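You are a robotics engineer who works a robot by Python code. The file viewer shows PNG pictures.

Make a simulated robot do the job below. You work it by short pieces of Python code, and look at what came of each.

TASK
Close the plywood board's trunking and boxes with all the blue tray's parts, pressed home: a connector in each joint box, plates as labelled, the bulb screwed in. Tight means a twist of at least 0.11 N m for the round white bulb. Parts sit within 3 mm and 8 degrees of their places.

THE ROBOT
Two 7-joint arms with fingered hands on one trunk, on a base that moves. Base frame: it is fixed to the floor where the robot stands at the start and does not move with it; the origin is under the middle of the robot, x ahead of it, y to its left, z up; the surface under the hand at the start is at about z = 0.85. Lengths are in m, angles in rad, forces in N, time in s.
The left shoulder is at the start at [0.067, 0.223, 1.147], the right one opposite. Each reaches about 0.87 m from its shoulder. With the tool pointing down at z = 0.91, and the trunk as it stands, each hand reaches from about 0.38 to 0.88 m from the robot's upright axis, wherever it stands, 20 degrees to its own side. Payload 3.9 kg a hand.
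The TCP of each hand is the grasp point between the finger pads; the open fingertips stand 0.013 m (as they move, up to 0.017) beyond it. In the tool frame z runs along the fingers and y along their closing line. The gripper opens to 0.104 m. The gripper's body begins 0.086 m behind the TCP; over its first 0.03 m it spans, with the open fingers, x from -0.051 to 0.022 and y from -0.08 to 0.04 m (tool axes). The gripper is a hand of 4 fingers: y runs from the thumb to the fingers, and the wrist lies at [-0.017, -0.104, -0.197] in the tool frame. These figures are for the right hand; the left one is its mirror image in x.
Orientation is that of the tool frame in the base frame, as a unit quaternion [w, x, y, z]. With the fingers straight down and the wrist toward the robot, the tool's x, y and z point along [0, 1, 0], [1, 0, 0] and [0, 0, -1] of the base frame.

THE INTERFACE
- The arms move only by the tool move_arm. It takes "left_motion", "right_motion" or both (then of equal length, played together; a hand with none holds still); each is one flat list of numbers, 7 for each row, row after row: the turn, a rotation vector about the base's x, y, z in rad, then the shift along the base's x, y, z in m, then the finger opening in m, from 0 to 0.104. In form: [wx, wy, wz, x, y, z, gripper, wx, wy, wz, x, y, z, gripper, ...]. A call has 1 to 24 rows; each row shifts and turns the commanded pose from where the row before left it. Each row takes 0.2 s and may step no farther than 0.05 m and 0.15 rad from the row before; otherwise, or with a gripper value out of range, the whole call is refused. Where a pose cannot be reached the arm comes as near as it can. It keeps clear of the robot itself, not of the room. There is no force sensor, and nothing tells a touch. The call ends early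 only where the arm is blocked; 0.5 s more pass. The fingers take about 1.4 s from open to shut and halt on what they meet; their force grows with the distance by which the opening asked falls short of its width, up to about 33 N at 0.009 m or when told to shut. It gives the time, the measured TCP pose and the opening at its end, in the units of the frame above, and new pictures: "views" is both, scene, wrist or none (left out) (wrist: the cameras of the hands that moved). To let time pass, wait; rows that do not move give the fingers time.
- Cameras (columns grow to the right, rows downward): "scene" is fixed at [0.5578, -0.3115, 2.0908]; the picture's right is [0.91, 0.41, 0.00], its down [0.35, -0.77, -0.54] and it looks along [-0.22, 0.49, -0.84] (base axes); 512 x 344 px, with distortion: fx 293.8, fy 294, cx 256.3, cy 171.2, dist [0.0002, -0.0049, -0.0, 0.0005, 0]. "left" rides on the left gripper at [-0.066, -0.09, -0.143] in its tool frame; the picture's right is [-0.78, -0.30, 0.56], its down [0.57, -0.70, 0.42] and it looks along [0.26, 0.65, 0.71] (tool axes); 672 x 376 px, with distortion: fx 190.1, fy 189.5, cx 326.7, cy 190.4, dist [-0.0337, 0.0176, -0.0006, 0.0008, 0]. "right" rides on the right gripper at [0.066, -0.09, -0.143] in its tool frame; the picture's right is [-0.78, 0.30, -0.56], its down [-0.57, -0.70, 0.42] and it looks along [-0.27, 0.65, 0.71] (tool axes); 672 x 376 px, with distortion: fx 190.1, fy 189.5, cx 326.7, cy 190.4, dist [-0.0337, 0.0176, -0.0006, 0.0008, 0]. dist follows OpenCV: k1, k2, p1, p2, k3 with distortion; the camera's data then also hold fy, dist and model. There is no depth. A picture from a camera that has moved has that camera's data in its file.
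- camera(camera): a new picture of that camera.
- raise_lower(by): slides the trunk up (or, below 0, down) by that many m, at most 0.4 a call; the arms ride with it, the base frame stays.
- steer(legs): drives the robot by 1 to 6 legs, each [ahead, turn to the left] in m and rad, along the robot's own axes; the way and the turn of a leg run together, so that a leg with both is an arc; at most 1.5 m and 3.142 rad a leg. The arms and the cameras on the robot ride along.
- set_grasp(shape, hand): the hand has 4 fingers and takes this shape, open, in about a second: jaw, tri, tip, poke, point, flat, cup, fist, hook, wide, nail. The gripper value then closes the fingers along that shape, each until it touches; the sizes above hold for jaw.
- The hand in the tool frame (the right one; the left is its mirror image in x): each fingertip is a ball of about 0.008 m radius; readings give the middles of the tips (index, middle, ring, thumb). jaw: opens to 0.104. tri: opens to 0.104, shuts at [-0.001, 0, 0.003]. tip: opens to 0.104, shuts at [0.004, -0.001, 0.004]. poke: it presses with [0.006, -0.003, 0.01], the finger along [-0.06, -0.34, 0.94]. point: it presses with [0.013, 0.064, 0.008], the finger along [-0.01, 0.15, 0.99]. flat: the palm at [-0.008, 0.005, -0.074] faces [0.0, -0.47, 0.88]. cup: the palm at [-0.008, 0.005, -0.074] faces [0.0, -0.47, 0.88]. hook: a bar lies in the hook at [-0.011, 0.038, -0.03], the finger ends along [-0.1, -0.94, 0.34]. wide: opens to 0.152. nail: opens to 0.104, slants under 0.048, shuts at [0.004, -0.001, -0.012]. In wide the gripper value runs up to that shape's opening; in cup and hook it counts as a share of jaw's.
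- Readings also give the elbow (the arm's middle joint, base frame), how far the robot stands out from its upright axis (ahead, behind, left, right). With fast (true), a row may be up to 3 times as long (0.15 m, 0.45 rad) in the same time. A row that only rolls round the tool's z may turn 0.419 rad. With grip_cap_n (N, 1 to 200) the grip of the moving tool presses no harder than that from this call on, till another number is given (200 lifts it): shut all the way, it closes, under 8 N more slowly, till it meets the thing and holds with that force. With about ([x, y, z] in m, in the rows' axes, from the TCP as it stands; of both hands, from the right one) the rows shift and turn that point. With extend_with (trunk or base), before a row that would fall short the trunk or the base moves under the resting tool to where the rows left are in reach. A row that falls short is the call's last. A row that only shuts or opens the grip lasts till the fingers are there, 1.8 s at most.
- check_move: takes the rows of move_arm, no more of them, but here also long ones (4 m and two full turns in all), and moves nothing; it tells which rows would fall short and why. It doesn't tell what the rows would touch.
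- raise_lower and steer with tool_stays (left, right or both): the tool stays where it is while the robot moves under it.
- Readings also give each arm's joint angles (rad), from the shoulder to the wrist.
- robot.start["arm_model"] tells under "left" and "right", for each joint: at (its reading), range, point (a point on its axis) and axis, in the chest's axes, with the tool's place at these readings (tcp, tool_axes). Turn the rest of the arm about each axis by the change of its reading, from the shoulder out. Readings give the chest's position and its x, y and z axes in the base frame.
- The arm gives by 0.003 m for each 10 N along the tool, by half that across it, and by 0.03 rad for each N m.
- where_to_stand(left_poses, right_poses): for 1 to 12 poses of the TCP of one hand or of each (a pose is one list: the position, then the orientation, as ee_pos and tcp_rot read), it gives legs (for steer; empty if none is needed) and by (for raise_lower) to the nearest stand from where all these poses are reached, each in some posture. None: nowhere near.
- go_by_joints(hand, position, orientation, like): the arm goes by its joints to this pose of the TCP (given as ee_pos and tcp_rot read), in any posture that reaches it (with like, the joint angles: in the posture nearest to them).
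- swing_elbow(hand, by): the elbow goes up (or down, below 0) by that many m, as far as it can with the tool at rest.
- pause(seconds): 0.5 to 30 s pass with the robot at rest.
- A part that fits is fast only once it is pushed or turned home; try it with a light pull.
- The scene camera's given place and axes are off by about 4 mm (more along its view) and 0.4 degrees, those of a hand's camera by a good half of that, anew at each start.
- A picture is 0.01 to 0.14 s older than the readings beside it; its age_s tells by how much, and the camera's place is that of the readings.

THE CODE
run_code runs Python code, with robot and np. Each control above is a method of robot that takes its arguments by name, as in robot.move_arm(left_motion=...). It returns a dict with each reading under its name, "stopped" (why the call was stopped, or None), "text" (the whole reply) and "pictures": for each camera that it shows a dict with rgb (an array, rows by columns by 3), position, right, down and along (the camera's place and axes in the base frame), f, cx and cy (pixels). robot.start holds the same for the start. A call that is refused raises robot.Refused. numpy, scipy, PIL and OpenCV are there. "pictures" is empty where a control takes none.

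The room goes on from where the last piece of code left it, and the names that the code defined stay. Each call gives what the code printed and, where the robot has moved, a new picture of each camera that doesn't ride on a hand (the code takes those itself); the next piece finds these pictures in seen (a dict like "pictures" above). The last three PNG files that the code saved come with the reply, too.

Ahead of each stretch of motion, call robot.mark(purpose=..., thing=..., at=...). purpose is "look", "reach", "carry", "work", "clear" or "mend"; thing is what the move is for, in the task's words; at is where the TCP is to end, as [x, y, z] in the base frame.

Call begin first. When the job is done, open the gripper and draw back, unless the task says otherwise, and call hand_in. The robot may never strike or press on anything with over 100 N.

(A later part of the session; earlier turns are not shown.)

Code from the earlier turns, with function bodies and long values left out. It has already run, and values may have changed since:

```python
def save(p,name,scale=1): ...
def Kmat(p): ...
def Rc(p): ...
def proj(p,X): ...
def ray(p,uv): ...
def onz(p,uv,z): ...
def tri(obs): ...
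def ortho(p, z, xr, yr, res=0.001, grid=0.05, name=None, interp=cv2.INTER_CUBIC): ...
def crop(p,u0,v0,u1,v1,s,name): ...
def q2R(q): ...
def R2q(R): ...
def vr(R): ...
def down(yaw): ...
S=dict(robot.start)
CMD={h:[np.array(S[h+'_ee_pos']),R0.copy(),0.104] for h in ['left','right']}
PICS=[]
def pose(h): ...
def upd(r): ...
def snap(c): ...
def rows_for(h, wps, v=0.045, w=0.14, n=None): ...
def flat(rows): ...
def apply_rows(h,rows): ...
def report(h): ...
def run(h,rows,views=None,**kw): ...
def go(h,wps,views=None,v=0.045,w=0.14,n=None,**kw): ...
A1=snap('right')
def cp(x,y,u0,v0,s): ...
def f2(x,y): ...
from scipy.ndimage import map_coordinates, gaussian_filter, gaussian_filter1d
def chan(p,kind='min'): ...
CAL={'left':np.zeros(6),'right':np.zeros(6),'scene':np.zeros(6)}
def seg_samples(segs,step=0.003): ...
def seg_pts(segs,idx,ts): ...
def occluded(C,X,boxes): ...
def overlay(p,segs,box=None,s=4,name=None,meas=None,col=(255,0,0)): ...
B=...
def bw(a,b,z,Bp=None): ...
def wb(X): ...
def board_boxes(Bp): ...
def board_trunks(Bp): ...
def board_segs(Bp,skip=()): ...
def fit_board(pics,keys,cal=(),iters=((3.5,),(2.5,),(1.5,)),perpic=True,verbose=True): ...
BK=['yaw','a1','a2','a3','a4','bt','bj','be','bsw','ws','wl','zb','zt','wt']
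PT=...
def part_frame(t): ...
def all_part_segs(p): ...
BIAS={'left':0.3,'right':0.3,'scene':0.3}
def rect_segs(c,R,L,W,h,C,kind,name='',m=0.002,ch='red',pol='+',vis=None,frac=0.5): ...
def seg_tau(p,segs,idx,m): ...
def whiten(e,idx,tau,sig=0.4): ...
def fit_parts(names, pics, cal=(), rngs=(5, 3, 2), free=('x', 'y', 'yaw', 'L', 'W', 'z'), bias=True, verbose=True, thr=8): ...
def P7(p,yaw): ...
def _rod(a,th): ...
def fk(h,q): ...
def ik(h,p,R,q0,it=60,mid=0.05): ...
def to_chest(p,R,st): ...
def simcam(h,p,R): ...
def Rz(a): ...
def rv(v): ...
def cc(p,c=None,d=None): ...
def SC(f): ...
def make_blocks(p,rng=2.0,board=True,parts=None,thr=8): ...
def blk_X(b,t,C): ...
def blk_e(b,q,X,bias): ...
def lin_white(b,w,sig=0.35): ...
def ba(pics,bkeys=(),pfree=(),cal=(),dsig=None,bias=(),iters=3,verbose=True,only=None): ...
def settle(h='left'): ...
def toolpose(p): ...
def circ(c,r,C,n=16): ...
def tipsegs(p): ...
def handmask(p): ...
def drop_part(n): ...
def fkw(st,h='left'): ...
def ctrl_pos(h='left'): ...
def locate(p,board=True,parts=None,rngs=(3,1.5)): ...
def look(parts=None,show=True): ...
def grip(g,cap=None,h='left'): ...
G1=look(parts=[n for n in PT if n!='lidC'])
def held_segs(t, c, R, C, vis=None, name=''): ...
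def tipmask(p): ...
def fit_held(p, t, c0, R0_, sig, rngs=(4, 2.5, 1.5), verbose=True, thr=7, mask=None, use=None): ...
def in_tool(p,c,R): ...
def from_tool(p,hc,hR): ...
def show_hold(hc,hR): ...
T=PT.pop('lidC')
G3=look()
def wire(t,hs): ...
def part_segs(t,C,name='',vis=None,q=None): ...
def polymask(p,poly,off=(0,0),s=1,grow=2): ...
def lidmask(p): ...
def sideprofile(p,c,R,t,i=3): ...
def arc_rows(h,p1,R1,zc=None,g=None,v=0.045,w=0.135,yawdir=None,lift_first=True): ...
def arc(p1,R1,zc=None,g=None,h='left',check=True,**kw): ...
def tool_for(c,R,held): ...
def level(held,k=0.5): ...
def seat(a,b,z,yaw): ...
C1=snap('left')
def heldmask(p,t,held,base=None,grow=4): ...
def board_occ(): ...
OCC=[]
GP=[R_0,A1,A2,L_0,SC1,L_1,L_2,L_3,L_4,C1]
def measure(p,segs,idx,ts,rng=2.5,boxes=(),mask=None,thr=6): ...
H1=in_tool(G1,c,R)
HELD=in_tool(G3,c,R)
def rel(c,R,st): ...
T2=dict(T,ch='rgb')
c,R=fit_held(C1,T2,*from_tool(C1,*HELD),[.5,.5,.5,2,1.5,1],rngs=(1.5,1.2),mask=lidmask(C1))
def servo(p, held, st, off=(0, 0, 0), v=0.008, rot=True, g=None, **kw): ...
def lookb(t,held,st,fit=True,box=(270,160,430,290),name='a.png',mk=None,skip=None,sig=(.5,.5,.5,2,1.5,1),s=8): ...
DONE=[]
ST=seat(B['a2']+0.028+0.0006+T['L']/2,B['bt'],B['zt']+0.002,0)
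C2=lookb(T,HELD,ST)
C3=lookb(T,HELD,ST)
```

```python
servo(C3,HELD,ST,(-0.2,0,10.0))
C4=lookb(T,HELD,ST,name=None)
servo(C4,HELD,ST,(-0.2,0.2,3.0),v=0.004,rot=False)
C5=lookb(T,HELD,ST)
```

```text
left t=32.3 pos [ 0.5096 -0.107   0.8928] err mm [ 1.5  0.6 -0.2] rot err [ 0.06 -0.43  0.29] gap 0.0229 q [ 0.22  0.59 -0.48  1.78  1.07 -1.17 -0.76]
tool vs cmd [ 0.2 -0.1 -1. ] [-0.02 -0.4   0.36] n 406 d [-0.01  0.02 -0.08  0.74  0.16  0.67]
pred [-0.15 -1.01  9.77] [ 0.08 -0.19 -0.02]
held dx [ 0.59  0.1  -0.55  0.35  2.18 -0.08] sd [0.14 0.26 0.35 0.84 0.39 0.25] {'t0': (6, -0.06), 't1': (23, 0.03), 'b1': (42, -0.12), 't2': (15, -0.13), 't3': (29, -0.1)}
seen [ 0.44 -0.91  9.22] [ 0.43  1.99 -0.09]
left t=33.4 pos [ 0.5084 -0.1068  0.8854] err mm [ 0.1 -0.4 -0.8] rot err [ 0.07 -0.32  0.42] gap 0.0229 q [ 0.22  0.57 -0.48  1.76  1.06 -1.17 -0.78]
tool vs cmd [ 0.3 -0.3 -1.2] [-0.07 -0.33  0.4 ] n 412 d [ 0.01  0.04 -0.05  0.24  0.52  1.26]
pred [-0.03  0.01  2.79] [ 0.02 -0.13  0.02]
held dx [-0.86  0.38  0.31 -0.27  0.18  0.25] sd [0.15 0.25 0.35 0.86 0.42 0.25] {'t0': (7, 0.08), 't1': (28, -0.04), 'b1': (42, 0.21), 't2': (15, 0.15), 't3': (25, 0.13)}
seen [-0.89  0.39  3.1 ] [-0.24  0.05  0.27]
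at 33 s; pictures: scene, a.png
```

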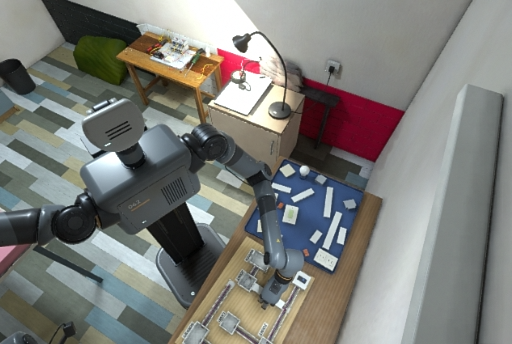

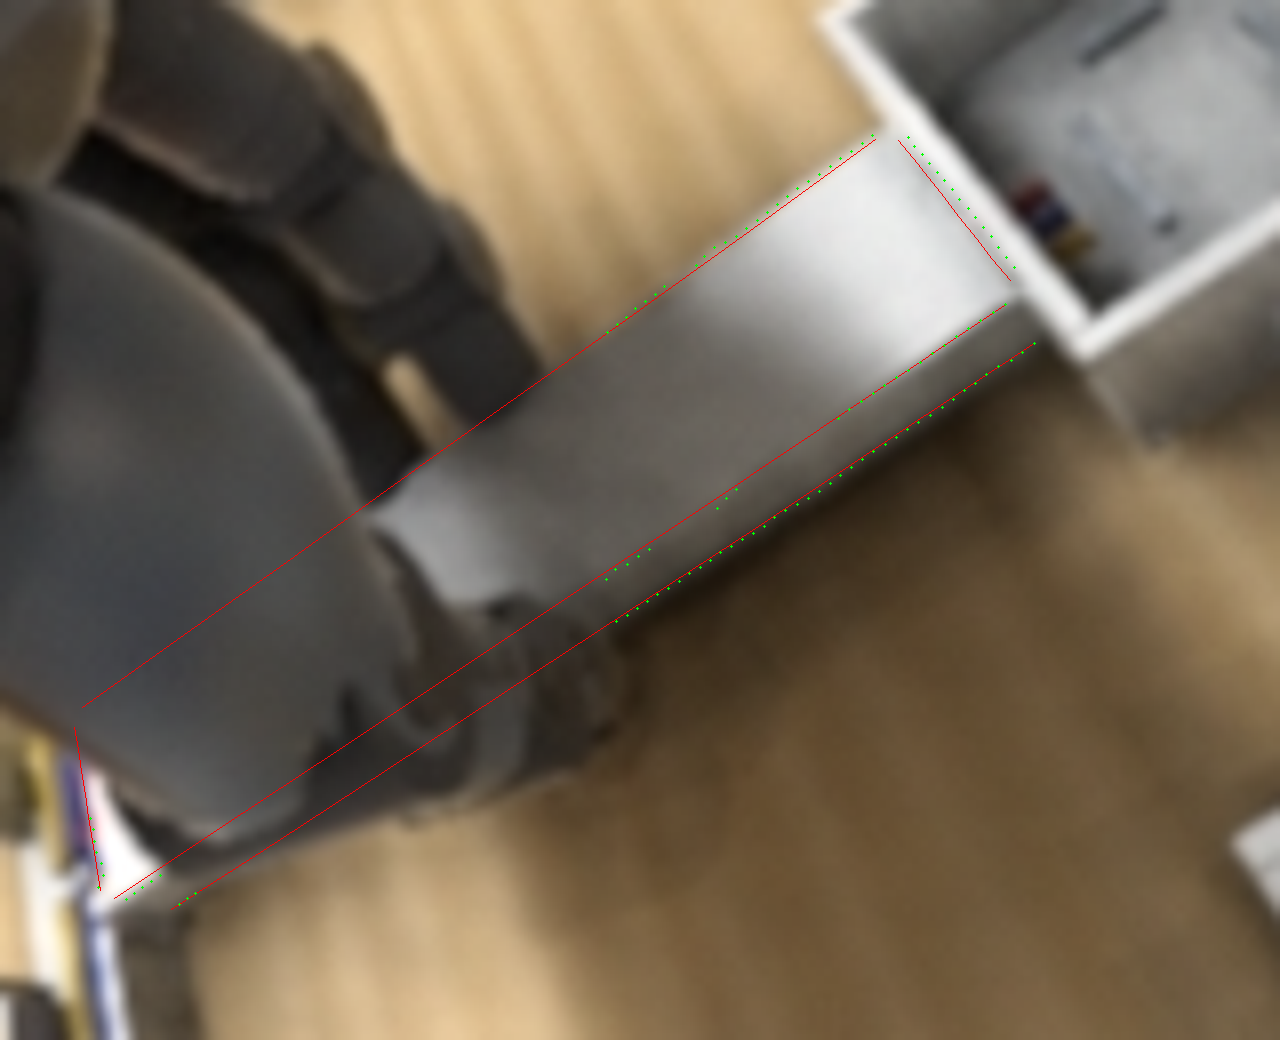

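```python
robot.mark(purpose='work',thing='trunking lid (134 mm)',at=[float(x) for x in CMD['left'][0]-[0,0,0.004]])
def dz(d,g=None,v=0.004,**kw): return go('left',[(CMD['left'][0]+[0,0,d*1e-3],None,g)],v=v,**kw)
for k in range(3):
    dz(-2.5); p=lookb(T,HELD,ST,name='abc'[k]+'.png'); print(np.round(p['tips'][[0,1,3]]*1e3,1).tolist())
```

```text
left t=33.8 pos [ 0.509  -0.1079  0.8854] err mm [ 0.7 -1.5  1.7] rot err [ 0.06 -0.43  0.42] gap 0.0229 q [ 0.22  0.57 -0.48  1.76  1.06 -1.17 -0.78]
tool vs cmd [ 0.4 -0.4 -0.2] [-0.05 -0.37  0.4 ] n 408 d [-0.08  0.   -0.02 -0.14  0.5   0.82]
pred [ 0.09 -0.08  1.32] [ 0.05 -0.16  0.02]
held dx [-0.93  0.35  0.54  0.03 -0.4   0.43] sd [0.15 0.25 0.34 0.85 0.42 0.25] {'t0': (7, 0.18), 't1': (35, -0.05), 'b1': (41, 0.21), 't2': (15, 0.15), 't3': (26, 0.14)}
seen [-0.84  0.26  1.86] [ 0.08 -0.56  0.45]
[[-8.3, 18.2, 2.7], [10.8, 17.3, 4.0], [0.5, -21.4, 4.1]]
left t=34.3 pos [ 0.5074 -0.1068  0.8825] err mm [-0.9 -0.4  1.3] rot err [-0.18 -0.53  0.42] gap 0.0231 q [ 0.22  0.57 -0.48  1.76  1.06 -1.16 -0.78]
tool vs cmd [ 0.1 -0.5  1.6] [-0.13 -0.53  0.43] n 409 d [-0.05  0.01 -0.05 -0.04  0.99  0.85]
pred [-0.16 -0.18  0.62] [-0.   -0.33  0.05]
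held dx [-0.76  0.08  0.65 -0.2  -0.77  0.64] sd [0.15 0.25 0.34 0.85 0.42 0.25] {'t0': (7, 0.16), 't1': (42, -0.06), 'b1': (41, 0.22), 't2': (15, 0.15), 't3': (26, 0.13)}
seen [-0.92 -0.1   1.26] [-0.21 -1.11  0.69]
[[-8.3, 18.2, 2.7], [10.8, 17.3, 4.0], [0.5, -21.4, 4.1]]
left t=35.0 pos [ 0.5085 -0.107   0.8828] err mm [ 0.2 -0.6  4.1] rot err [-0.05 -0.31 -0.16] gap 0.0232 q [ 0.22  0.57 -0.48  1.75  1.07 -1.17 -0.79]
tool vs cmd [ 0.2 -0.6  3.2] [-0.12 -0.27 -0.01] n 410 d [-0.01 -0.    0.04  0.39  0.25 -0.38]
pred [-0.08 -0.31 -0.28] [-0.03 -0.08 -0.38]
held dx [-0.89  0.    1.05 -0.72 -1.33  1.25] sd [0.16 0.25 0.34 0.84 0.43 0.25] {'t0': (8, 0.17), 't1': (40, -0.04), 'b1': (41, 0.22), 't2': (15, 0.25), 't3': (26, 0.13)}
seen [-0.97 -0.3   0.76] [-0.76 -1.41  0.86]
[[-8.3, 18.2, 2.7], [11.9, 18.1, 3.2], [0.5, -21.4, 4.1]]
at 35 s; pictures: scene, a.png, b.png, c.png
```

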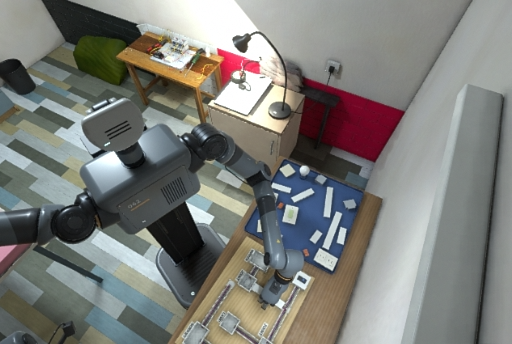

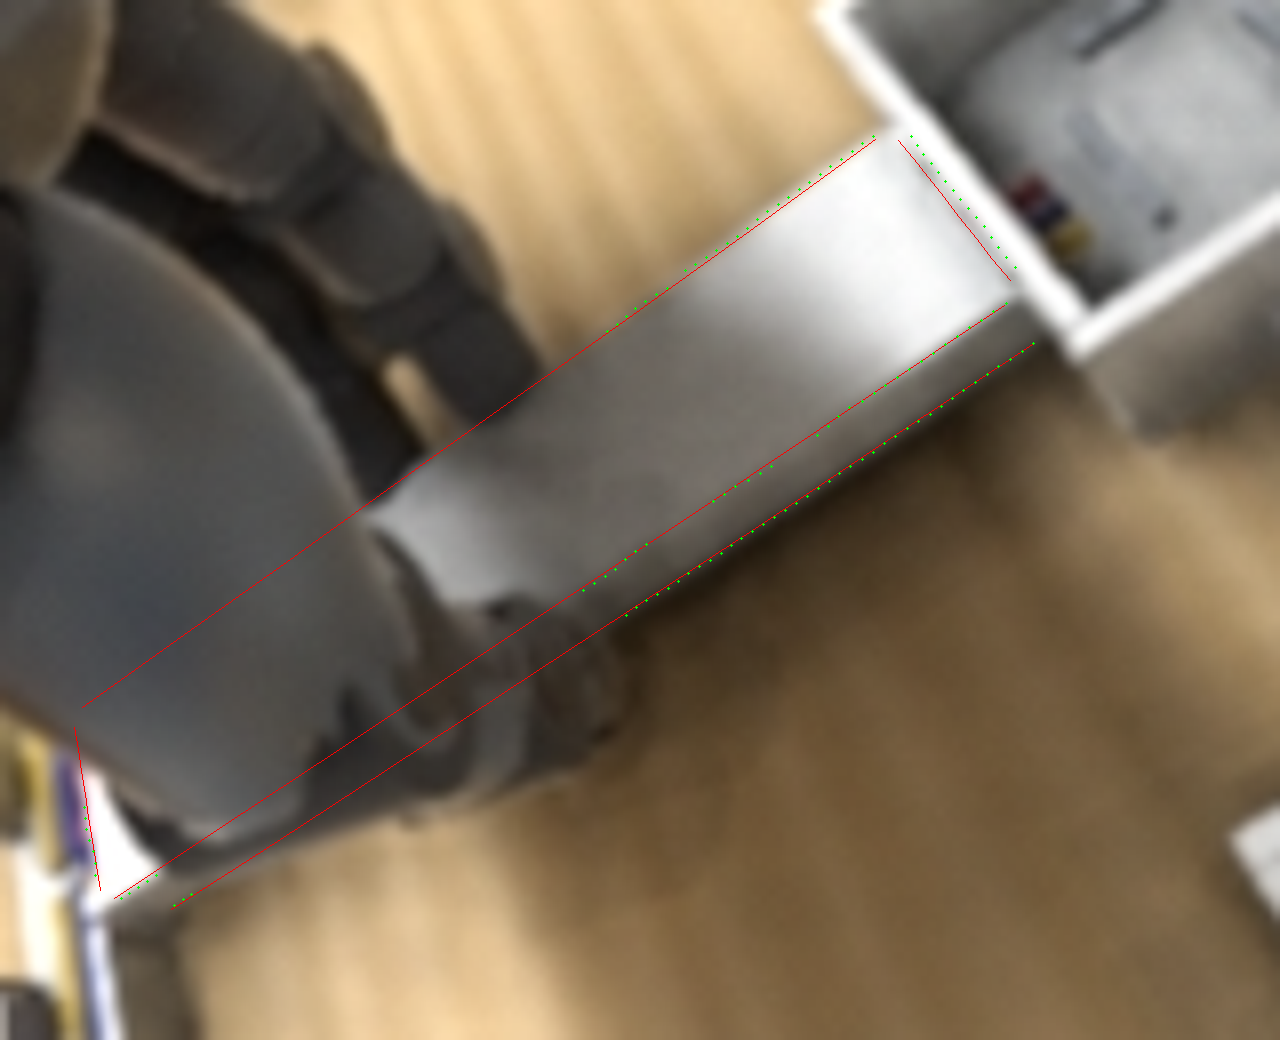

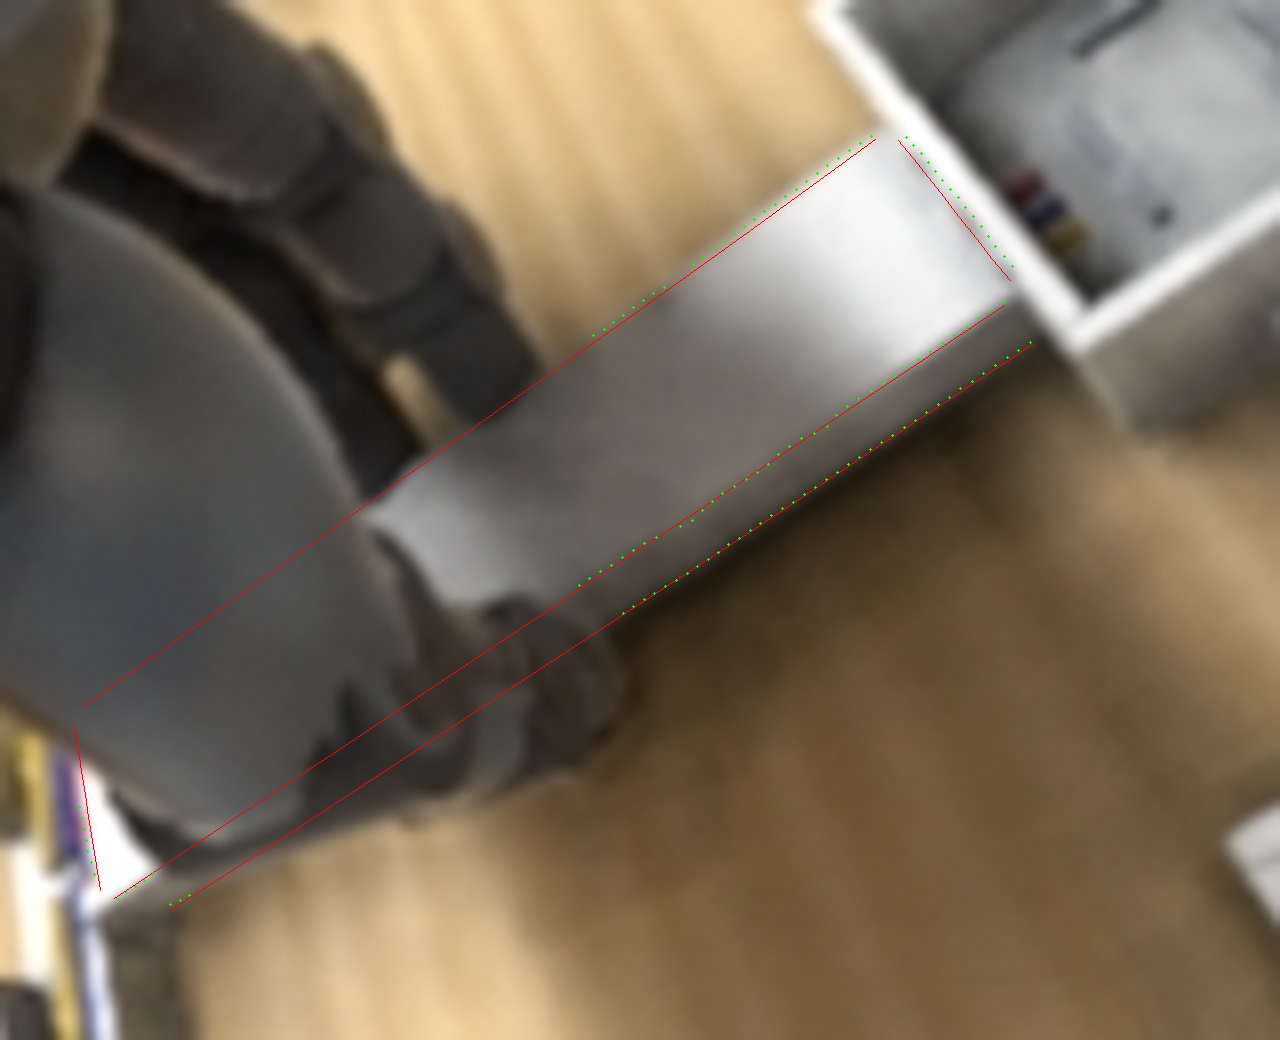

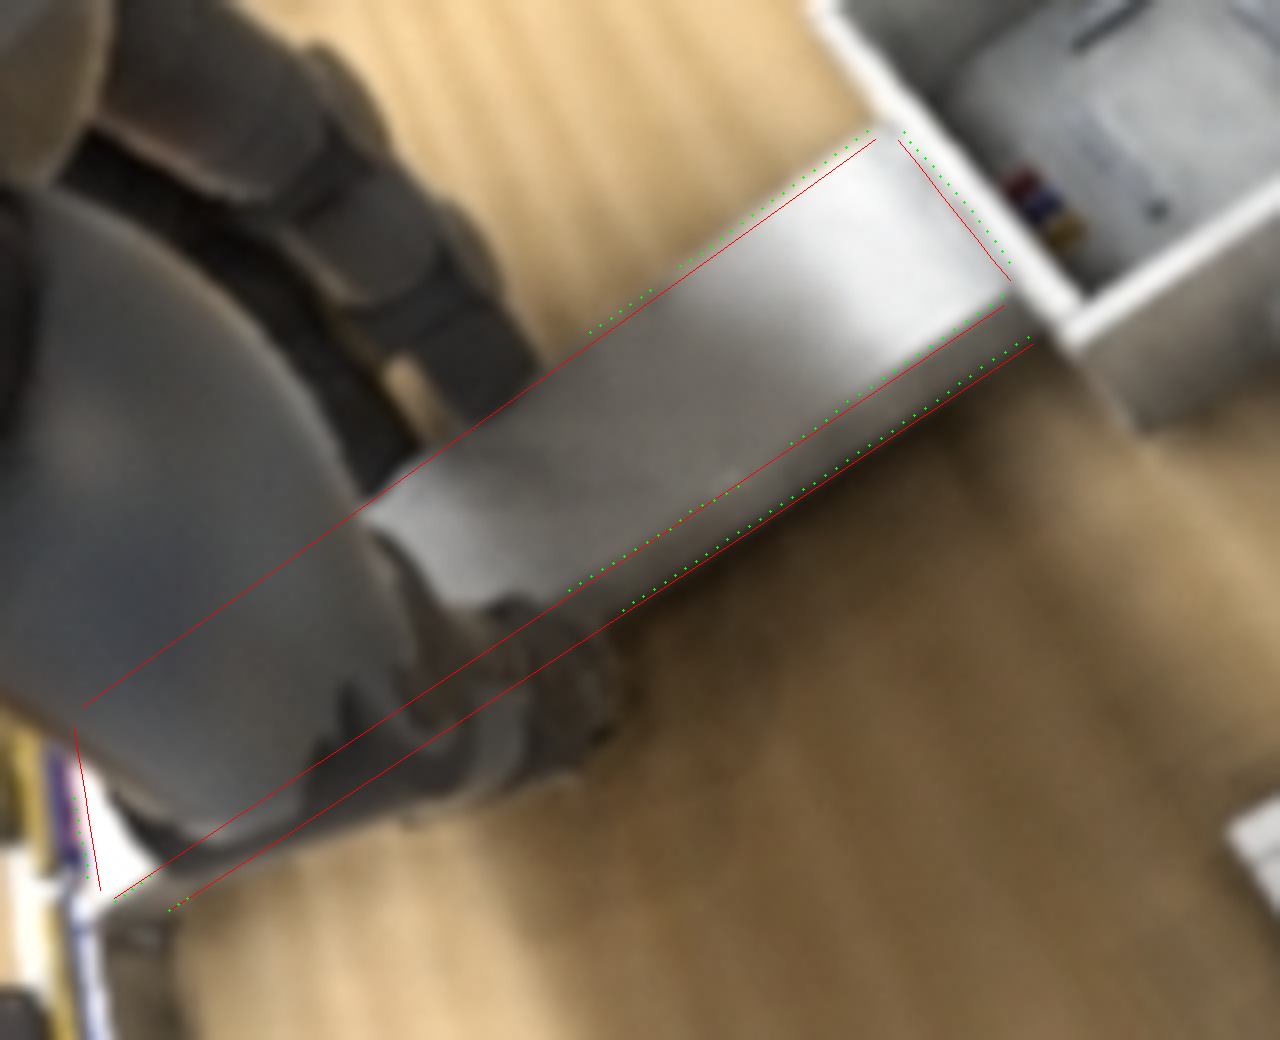

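```python
def seated_fit(p,t,st,mk=None,use=('t0','t1','t3','b1','b3'),sig=(.4,.3,3,1,2,.25),z0=0.001):
    c,R=fit_held(p,dict(t,ch='rgb'),st[0]+[0,0,z0],st[1],sig,rngs=(2,1.2),mask=(mk or lidmask)(p),use=use,verbose=False); print('seatfit',*rel(c,R,st)); return c,R
for p in PICS[-4:]:
    if p['cam']=='left': seated_fit(p,T,ST)
for k in range(3):
    dz(-2.0); p=lookb(T,HELD,ST,fit=False); seated_fit(p,T,ST); print(np.round(p['tips'][[0,1,3]]*1e3,1).tolist())
overlay(cc(p),p['hsegs'],(270,160,430,290),8,'a.png',p['hmeas'])
```

```text
seatfit [0.1  0.16 2.7 ] [-0.08  0.63 -0.07]
seatfit [0.17 0.18 1.65] [0.18 0.16 0.04]
seatfit [0.08 0.08 1.48] [0.18 0.05 0.02]
seatfit [0.08 0.08 1.3 ] [-0.13  0.02  0.03]
left t=35.4 pos [ 0.509  -0.1074  0.8797] err mm [ 0.7 -1.   3. ] rot err [-0.05 -0.31 -0.16] gap 0.0232 q [ 0.22  0.56 -0.48  1.74  1.07 -1.17 -0.8 ]
tool vs cmd [ 0.2 -1.1  4.2] [-0.12 -0.27 -0.07] n 407 d [-0.04 -0.02 -0.14 -0.32  0.4   1.31]
pred [-0.07 -0.78 -1.33] [-0.03 -0.08 -0.45]
seatfit [-0.08 -0.11  0.71] [-0.16 -0.11 -0.  ]
[[-8.3, 18.2, 2.7], [11.9, 18.1, 3.2], [0.5, -21.4, 4.1]]
left t=35.9 pos [ 0.5092 -0.1074  0.8794] err mm [ 0.9 -1.   4.7] rot err [-0.05 -0.31 -0.16] gap 0.0236 q [ 0.22  0.56 -0.48  1.74  1.07 -1.16 -0.8 ]
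tool vs cmd [ 0.4 -1.1  5.8] [-0.15 -0.3  -0.09] n 402 d [-0.04 -0.02 -0.14 -0.36  0.46  1.36]
pred [ 0.14 -0.76 -1.69] [-0.06 -0.11 -0.47]
seatfit [ 0.04 -0.03  0.69] [ 0.16 -0.18  0.07]
[[-8.3, 18.2, 2.7], [11.9, 18.1, 3.2], [0.5, -21.4, 4.1]]
left t=36.4 pos [ 0.5097 -0.1082  0.8796] err mm [ 1.4 -1.8  6.9] rot err [-0.05 -0.31 -0.16] gap 0.0237 q [ 0.23  0.56 -0.48  1.74  1.08 -1.16 -0.8 ]
tool vs cmd [ 0.5 -1.1  7.4] [-0.2  -0.31 -0.05] n 405 d [ 0.04  0.06  0.04 -1.58  0.65 -0.63]
pred [ 0.25 -0.73 -2.11] [-0.11 -0.12 -0.43]
seatfit [ 0.01 -0.02  0.62] [-0.09 -0.21  0.02]
[[-8.3, 18.2, 2.7], [11.9, 18.1, 3.2], [0.5, -21.4, 4.1]]
at 36 s; pictures: scene, a.png
```

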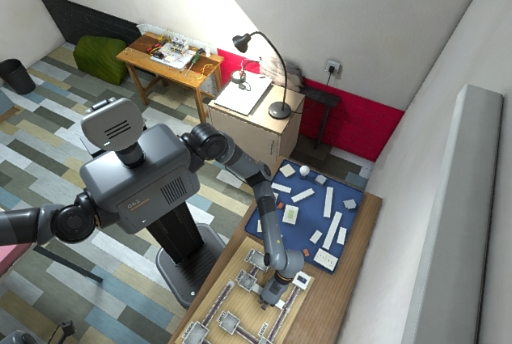

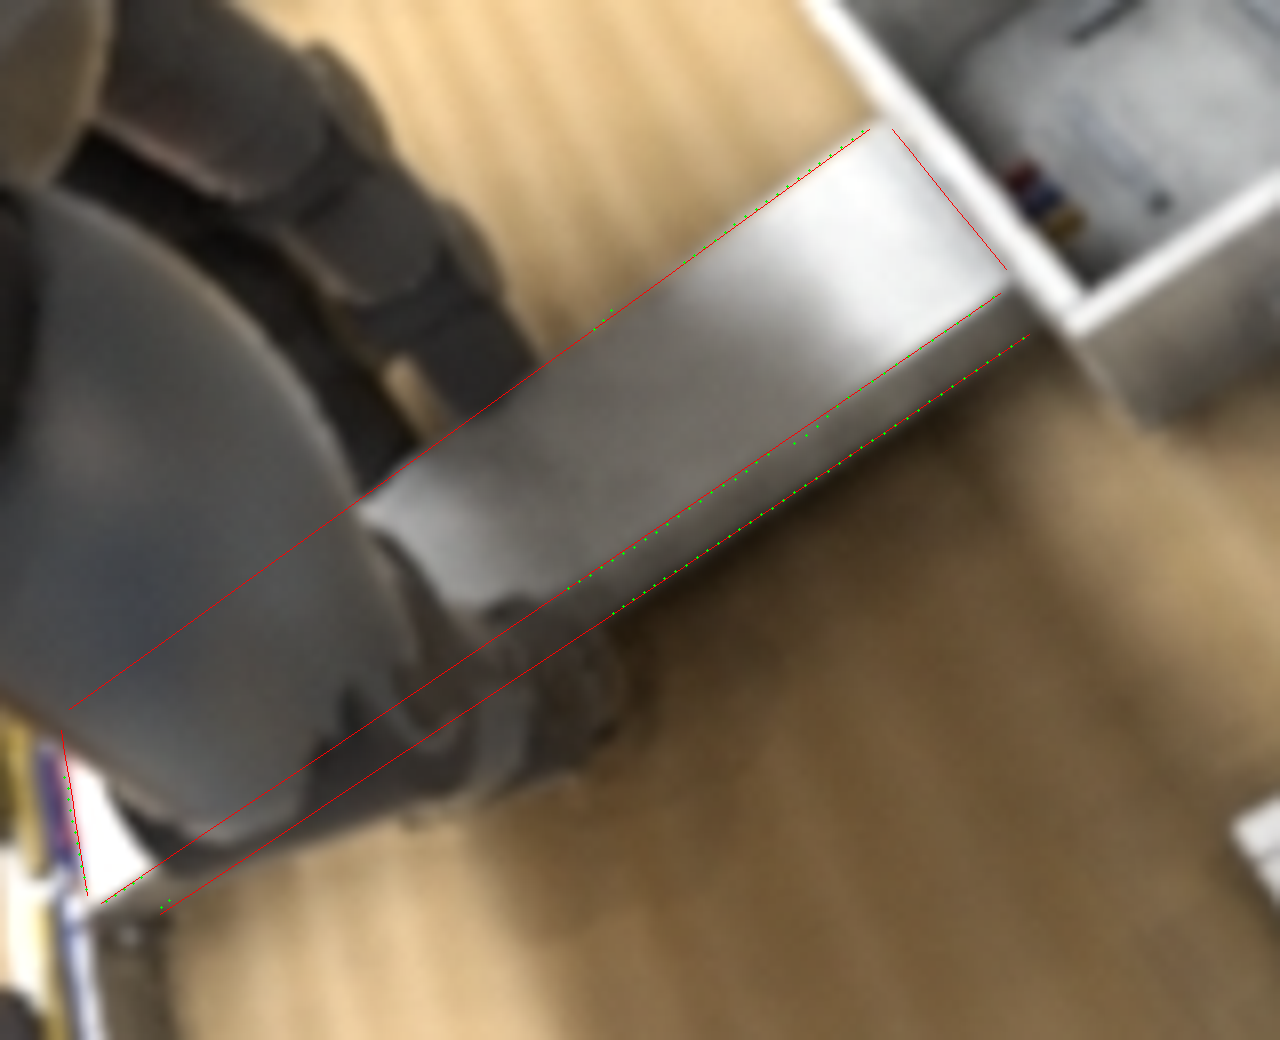

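```python
dz(13.5); p=lookb(T,HELD,ST,fit=False); seated_fit(p,T,ST); print(np.round(p['tips'][[0,1,3]]*1e3,1).tolist())
overlay(cc(p),p['hsegs'],(270,160,430,290),8,'a.png',p['hmeas'])
```

```text
left t=37.5 pos [ 0.5103 -0.1074  0.8825] err mm [ 2.  -1.  -3.7] rot err [ 0.22  0.12 -0.17] gap 0.023 q [ 0.22  0.57 -0.48  1.75  1.08 -1.18 -0.79]
tool vs cmd [ 0.6 -0.7 -3.4] [ 0.12  0.09 -0.12] n 405 d [-0.01 -0.02 -0.1  -0.97 -0.01 -0.55]
pred [ 0.29 -0.36  0.58] [ 0.15  0.31 -0.5 ]
seatfit [0.08 0.01 0.87] [ 0.36 -0.17  0.04]
[[-8.1, 20.1, 3.1], [10.4, 18.3, 3.9], [0.5, -21.4, 4.1]]
at 37 s; pictures: scene, a.png
```

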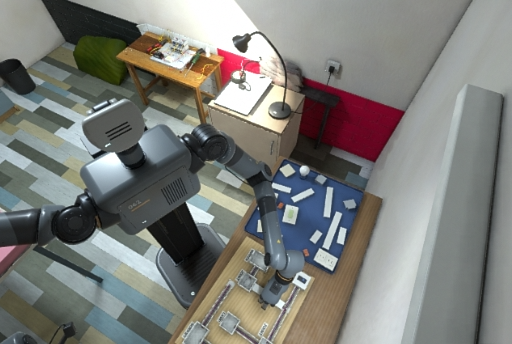

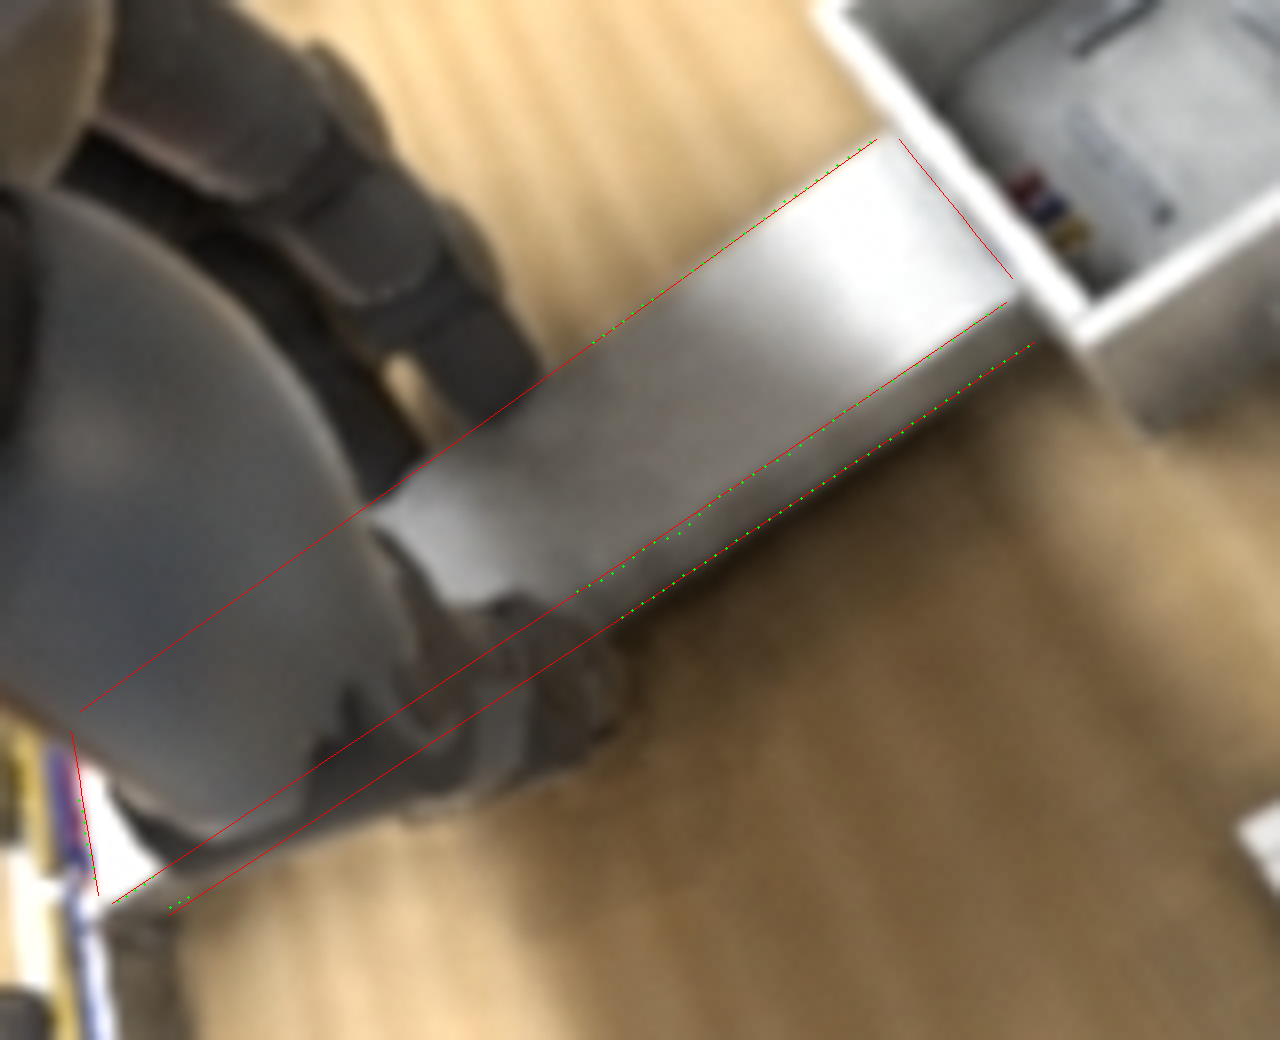

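```python
dz(1.5); p=lookb(T,HELD,ST,fit=False); seated_fit(p,T,ST); print(np.round(p['tips'][[0,1,3]]*1e3,1).tolist())
```

```text
left t=37.9 pos [ 0.5095 -0.1063  0.8836] err mm [ 1.2  0.1 -4.1] rot err [ 0.24  0.35 -0.17] gap 0.0226 q [ 0.22  0.57 -0.48  1.76  1.08 -1.18 -0.78]
tool vs cmd [ 0.5 -0.4 -4.2] [ 0.14  0.16 -0.06] n 410 d [-0.03  0.03  0.04  0.22  0.23  1.12]
pred [ 0.09 -0.1   1.23] [ 0.17  0.39 -0.44]
seatfit [ 0.03 -0.    0.73] [ 0.34 -0.15  0.02]
[[-8.1, 20.1, 3.1], [10.4, 18.3, 3.9], [0.5, -21.4, 4.1]]
at 38 s; pictures: scene
```

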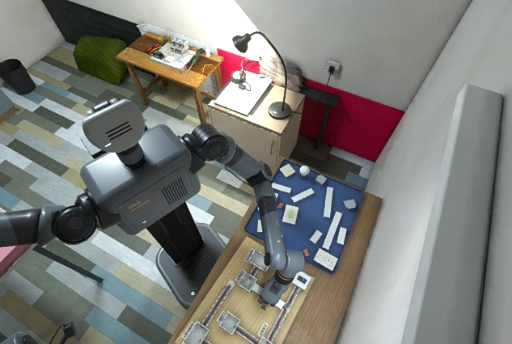

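```python
LZ=B['zt']+0.0027
FIX={}
def add_fixed(name,t,st,z=None,key=None):
    d=dict(t); d.update(x=st[0][0],y=st[0][1],z=st[0][2] if z is None else z,yaw=np.degrees(np.arctan2(st[1][1,0],st[1][0,0])),ch='rgb'); FIX[name]=d
    if key: DONE.append(key)
    c,R=part_frame(d); OCC.append((c-[0,0,d['h']/2],R,np.array([d['L']/2-.001,d['W']/2-.001,d['h']/2-.0005])))
add_fixed('lidC',T,ST,LZ,'C')
def release(g=0.044,what=''):
    robot.mark(purpose='clear',thing=what,at=[float(x) for x in CMD['left'][0]+[0,0,0.03]])
    grip(g)
def approach(n,yaw,g,what,z=0.886,off=(0,0),zc=0.94,**kw):
    t=PT[n]; R=down(yaw); p=np.array([t['x'],t['y'],z])+R@np.array([off[0],off[1],0])*1e-3
    robot.mark(purpose='reach',thing=what,at=[float(p[0]),float(p[1]),0.867])
    arc(p+[0.0005,0,0.001],R,zc,g,**kw)
    return relook(n)
def relook(n,box=(240,130,440,300),s=4):
    p=snap('left'); p['skip']=tuple(DONE); old=dict(PT[n]); locate(p,True,[k for k in PT if k!=n],rngs=(3,1.5))
    for rng in (3,1.5):
        make_blocks(p,rng); ba([p],(),('x','y','yaw'),only=[n],verbose=False)
    b=[b for b in p['blocks'] if b['o']==n]; tp,tR=toolpose(p)
    print(n,'moved',round((PT[n]['x']-old['x'])*1e3,1),round((PT[n]['y']-old['y'])*1e3,1),round(PT[n]['yaw']-old['yaw'],1),'pts',len(b[0]['idx']) if b else 0,'tool vs cmd',((tp-CMD['left'][0])*1e3).round(1),'tips',np.round(p['tips'][[0,1,3]]*1e3,1).tolist())
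    overlay(cc(p),all_part_segs(p)+tipsegs(p),box,s,'a.png',p['meas']); return p
release(0.040,'trunking lid (134 mm)')
p=approach('lidG',PT['lidG']['yaw']-90,0.034,'trunking lid (186 mm)',off=(0,-2.5))
```

```text
left t=39.4 pos [ 0.5097 -0.1048  0.8873] err mm [ 1.4  1.6 -0.4] rot err [ 0.11  0.13 -0.17] gap 0.0402 q [ 0.22  0.57 -0.48  1.76  1.08 -1.18 -0.78]
left t=43.3 pos [0.6575 0.264  0.8864] err mm [-1.3 -0.2 -0.6] rot err [-0.32  0.01  0.06] gap 0.0348 q [-0.17  0.53  0.19  1.68  0.37 -0.98  0.31]
lidG moved -0.2 0.0 -0.1 pts 76 tool vs cmd [-0.6  0.1 -0.7] tips [[-9.2, 25.1, 4.6], [10.8, 25.2, 3.3], [0.4, -25.7, 3.0]]
at 43 s; pictures: scene, a.png
```

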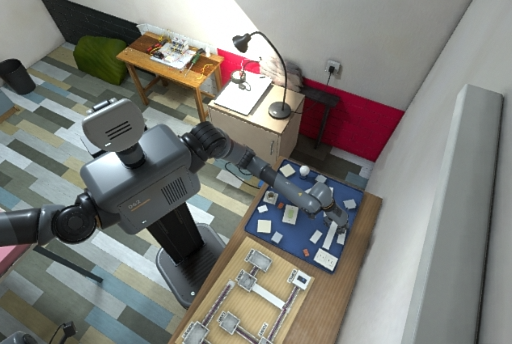

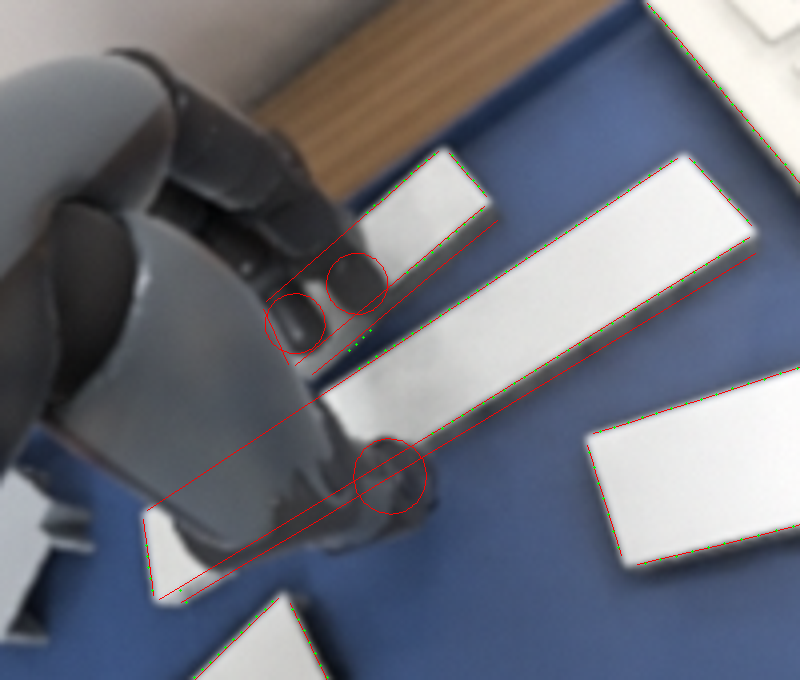

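```python
def descend(p,n,z,off=(0,0),yaw=None,v=0.009):
    t=PT[n]; tp,tR=toolpose(p); R=CMD['left'][1] if yaw is None else down(yaw)
    tgt=np.array([t['x'],t['y'],z])+R@np.array([off[0],off[1],0])*1e-3
    e=tp-CMD['left'][0]; e=0.6*e+0.4*np.array([-0.0005,0,-0.001])
    return go('left',[(tgt-e,R,None)],v=v)
def close_measure(n,cap=12,mk=None,use=('t0','t1','t2','t3'),box=(260,160,460,300),s=5,sig=(3,4,.05,.1,.1,3),rngs=(5,2.5,1.5)):
    global T,HELD,G1
    grip(0.0,cap); upd(robot.pause(seconds=0.5))
    G1=snap('left'); G1['skip']=tuple(DONE); tp,tR=locate(G1,True,[k for k in PT if k!=n])
    print('gap',S['left_finger_gap'],'tool z',tp[2].round(4),'vs cmd',((tp-CMD['left'][0])*1e3).round(1),'tips',np.round(G1['tips'][[0,1,3]]*1e3,1).tolist())
    T=PT[n]; c,R=fit_held(G1,T,*part_frame(T),sig,rngs=rngs,mask=(mk or lidmask)(G1),use=use); HELD=in_tool(G1,c,R); show_hold(*HELD)
    overlay(cc(G1),G1['hsegs'],box,s,'a.png',G1['hmeas'])
descend(p,'lidG',0.8668,(0,-3))
q=snap('left'); q['skip']=tuple(DONE); tp,tR=locate(q); print(tp.round(4))
if tp[2]<0.8678: close_measure('lidG')
```

```text
left t=44.4 pos [0.6578 0.2638 0.8701] err mm [-0.4 -0.4  2.5] rot err [-0.09 -0.4  -0.1 ] gap 0.0343 q [-0.17  0.51  0.17  1.63  0.35 -0.92  0.31]
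[0.6577 0.2645 0.8697]
at 44 s; pictures: scene
```

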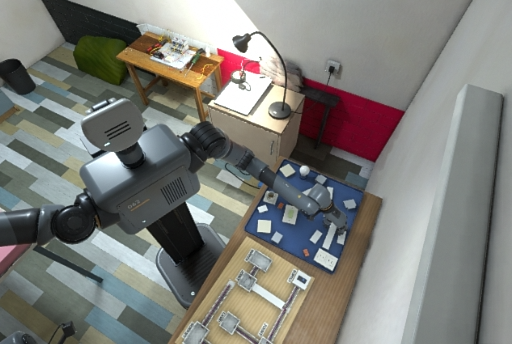

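```python
for rng in (3,1.5):
    make_blocks(q,rng); ba([q],(),('x','y','yaw'),only=['lidA','lidG'],verbose=rng<2)
print(np.round(q['tips']*1e3,1))
overlay(cc(q),all_part_segs(q)+tipsegs(q),(270,140,400,280),8,'a.png',q['meas'])
```

```text
chi 0.36 342
lidA.x=706.1(0.4) lidA.y=254.4(0.2) lidA.yaw=93.9(0.8) lidG.x=659.9(0.2) lidG.y=264.1(0.2) lidG.yaw=87.6(0.1)
left 34 [-0.05 -0.01 -0.1  -1.07 -0.39  1.14] [0.05 0.05 0.03 0.19 0.16 0.12]
[[ -9.2  25.1   4.6]
 [ 10.9  22.5   2. ]
 [ 29.1  -6.8 -54.6]
 [  0.4 -25.7   3. ]]
at 44 s; pictures: a.png
```

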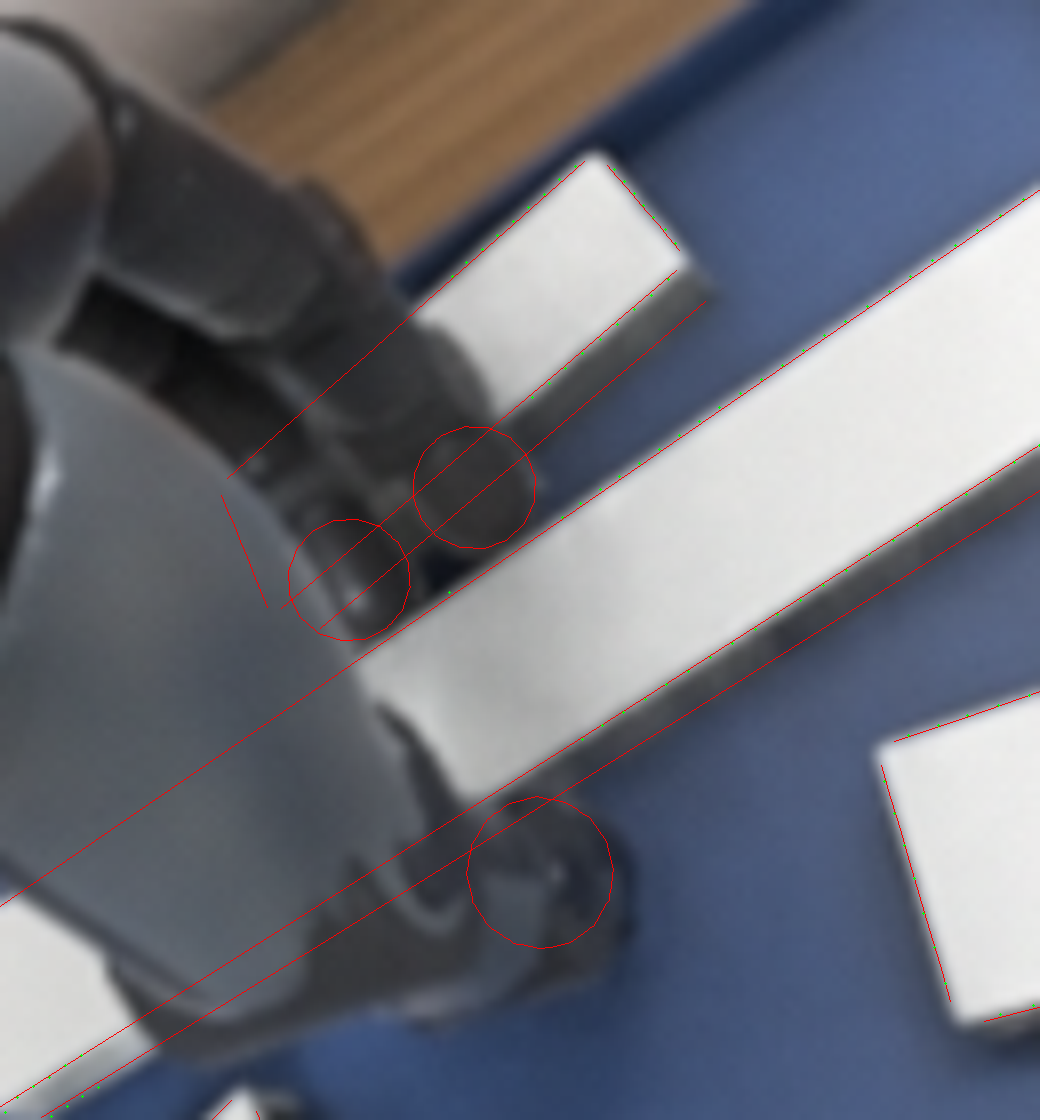

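```python
go('left',[(CMD['left'][0]+[-0.004,0,0.0],None,None)],n=2)
q=snap('left'); q['skip']=tuple(DONE); tp,tR=locate(q,True,[k for k in PT if k not in('lidG','lidA')]); print(tp.round(4))
if tp[2]<0.8678:
    PT['lidG']['x']=tp[0]-0.0008; close_measure('lidG')
```

```text
left t=45.3 pos [0.6543 0.264  0.8694] err mm [ 0.1 -0.2  1.8] rot err [-0.09 -0.4  -0.1 ] gap 0.0339 q [-0.18  0.51  0.18  1.65  0.34 -0.92  0.31]
[0.6547 0.2643 0.8691]
at 45 s; pictures: scene
```

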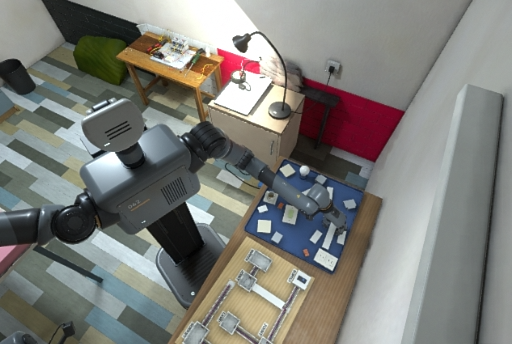

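```python
for rng in (5,3,1.5):
    make_blocks(q,rng); ba([q],(),('x','y','yaw'),only=['lidA','lidG'],verbose=rng<2)
print(np.round(q['tips']*1e3,1))
overlay(cc(q),all_part_segs(q)+tipsegs(q),(270,140,400,280),8,'a.png',q['meas'])
```

```text
chi 0.35 345
lidA.x=706.1(0.4) lidA.y=254.5(0.2) lidA.yaw=93.9(0.8) lidG.x=657.8(0.2) lidG.y=264.0(0.2) lidG.yaw=88.3(0.1)
left 35 [ 0.   -0.01 -0.06 -0.14 -0.48  1.28] [0.05 0.05 0.03 0.19 0.16 0.13]
[[ -9.2  25.1   4.6]
 [ 10.4  25.1   3.4]
 [ 29.1  -6.8 -54.6]
 [  0.4 -25.7   3. ]]
at 45 s; pictures: a.png
```

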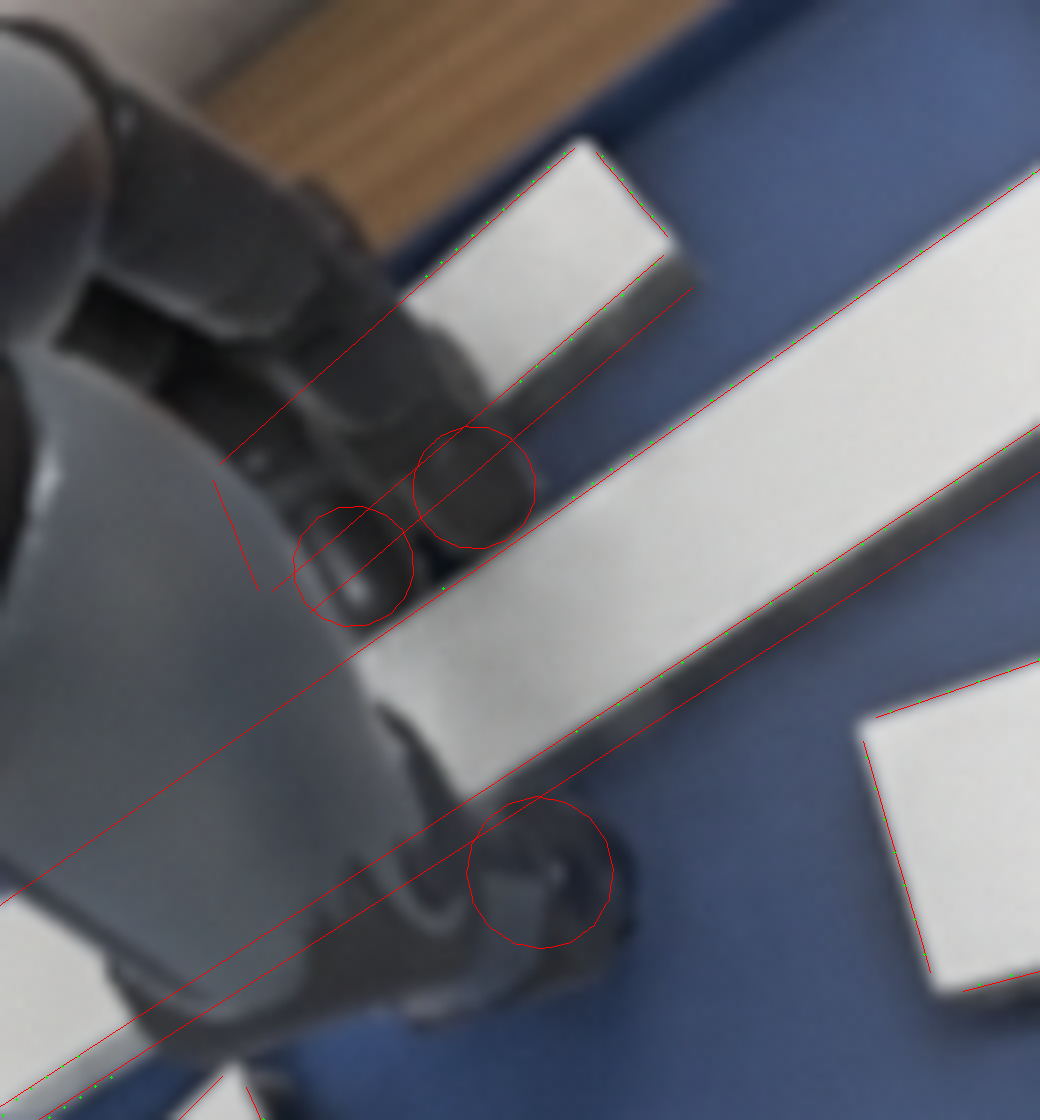

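```python
go('left',[(CMD['left'][0]+[-0.003,0,-0.0007],None,None)],n=2)
q=snap('left'); q['skip']=tuple(DONE); tp,tR=locate(q,True,[k for k in PT if k not in('lidG','lidA')]); print(tp.round(4))
if tp[2]<0.8678:
    PT['lidG']['x']=tp[0]-0.0008; close_measure('lidG')
```

```text
left t=46.2 pos [0.6519 0.2634 0.8684] err mm [ 0.7 -0.8  1.5] rot err [-0.17 -0.32 -0.03] gap 0.0348 q [-0.19  0.5   0.18  1.66  0.34 -0.92  0.31]
[0.6518 0.2642 0.868 ]
at 46 s; pictures: scene
```

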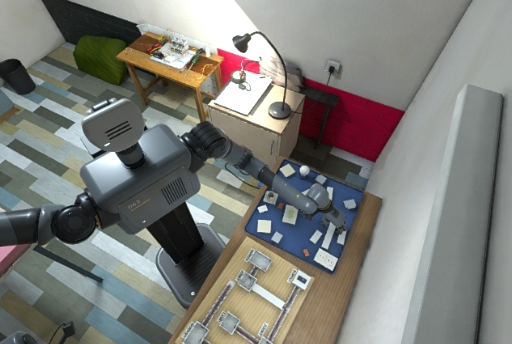

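```python
dz(-1.5)
PT['lidG']['x']=tp[0]-0.0008; close_measure('lidG')
```

```text
left t=46.9 pos [0.65   0.2639 0.8675] err mm [-1.2 -0.3  2.1] rot err [-0.09 -0.24 -0.03] gap 0.0343 q [-0.19  0.5   0.18  1.65  0.34 -0.92  0.31]
left t=48.0 pos [0.65   0.2635 0.8663] err mm [-1.2 -0.7  0.9] rot err [-0.16  0.17  0.06] gap 0.0222 q [-0.18  0.51  0.18  1.65  0.35 -0.93  0.31]
gap 0.0216 tool z 0.8665 vs cmd [-0.5  0.2  1.1] tips [[-8.2, 17.8, 4.4], [10.5, 16.7, 3.4], [0.3, -21.2, 2.4]]
held dx [ 0.39  2.86 -0.    0.02 -0.02  0.74] sd [0.14 0.15 0.05 0.1  0.09 0.06] {'t0': (15, -0.04), 't1': (77, -0.15), 't2': (15, -0.06), 't3': (59, -0.15)}
in tool [ 0.11 -2.55  5.62] rot [ 0.2  -0.09  1.38]
at 48 s; pictures: scene, a.png
```

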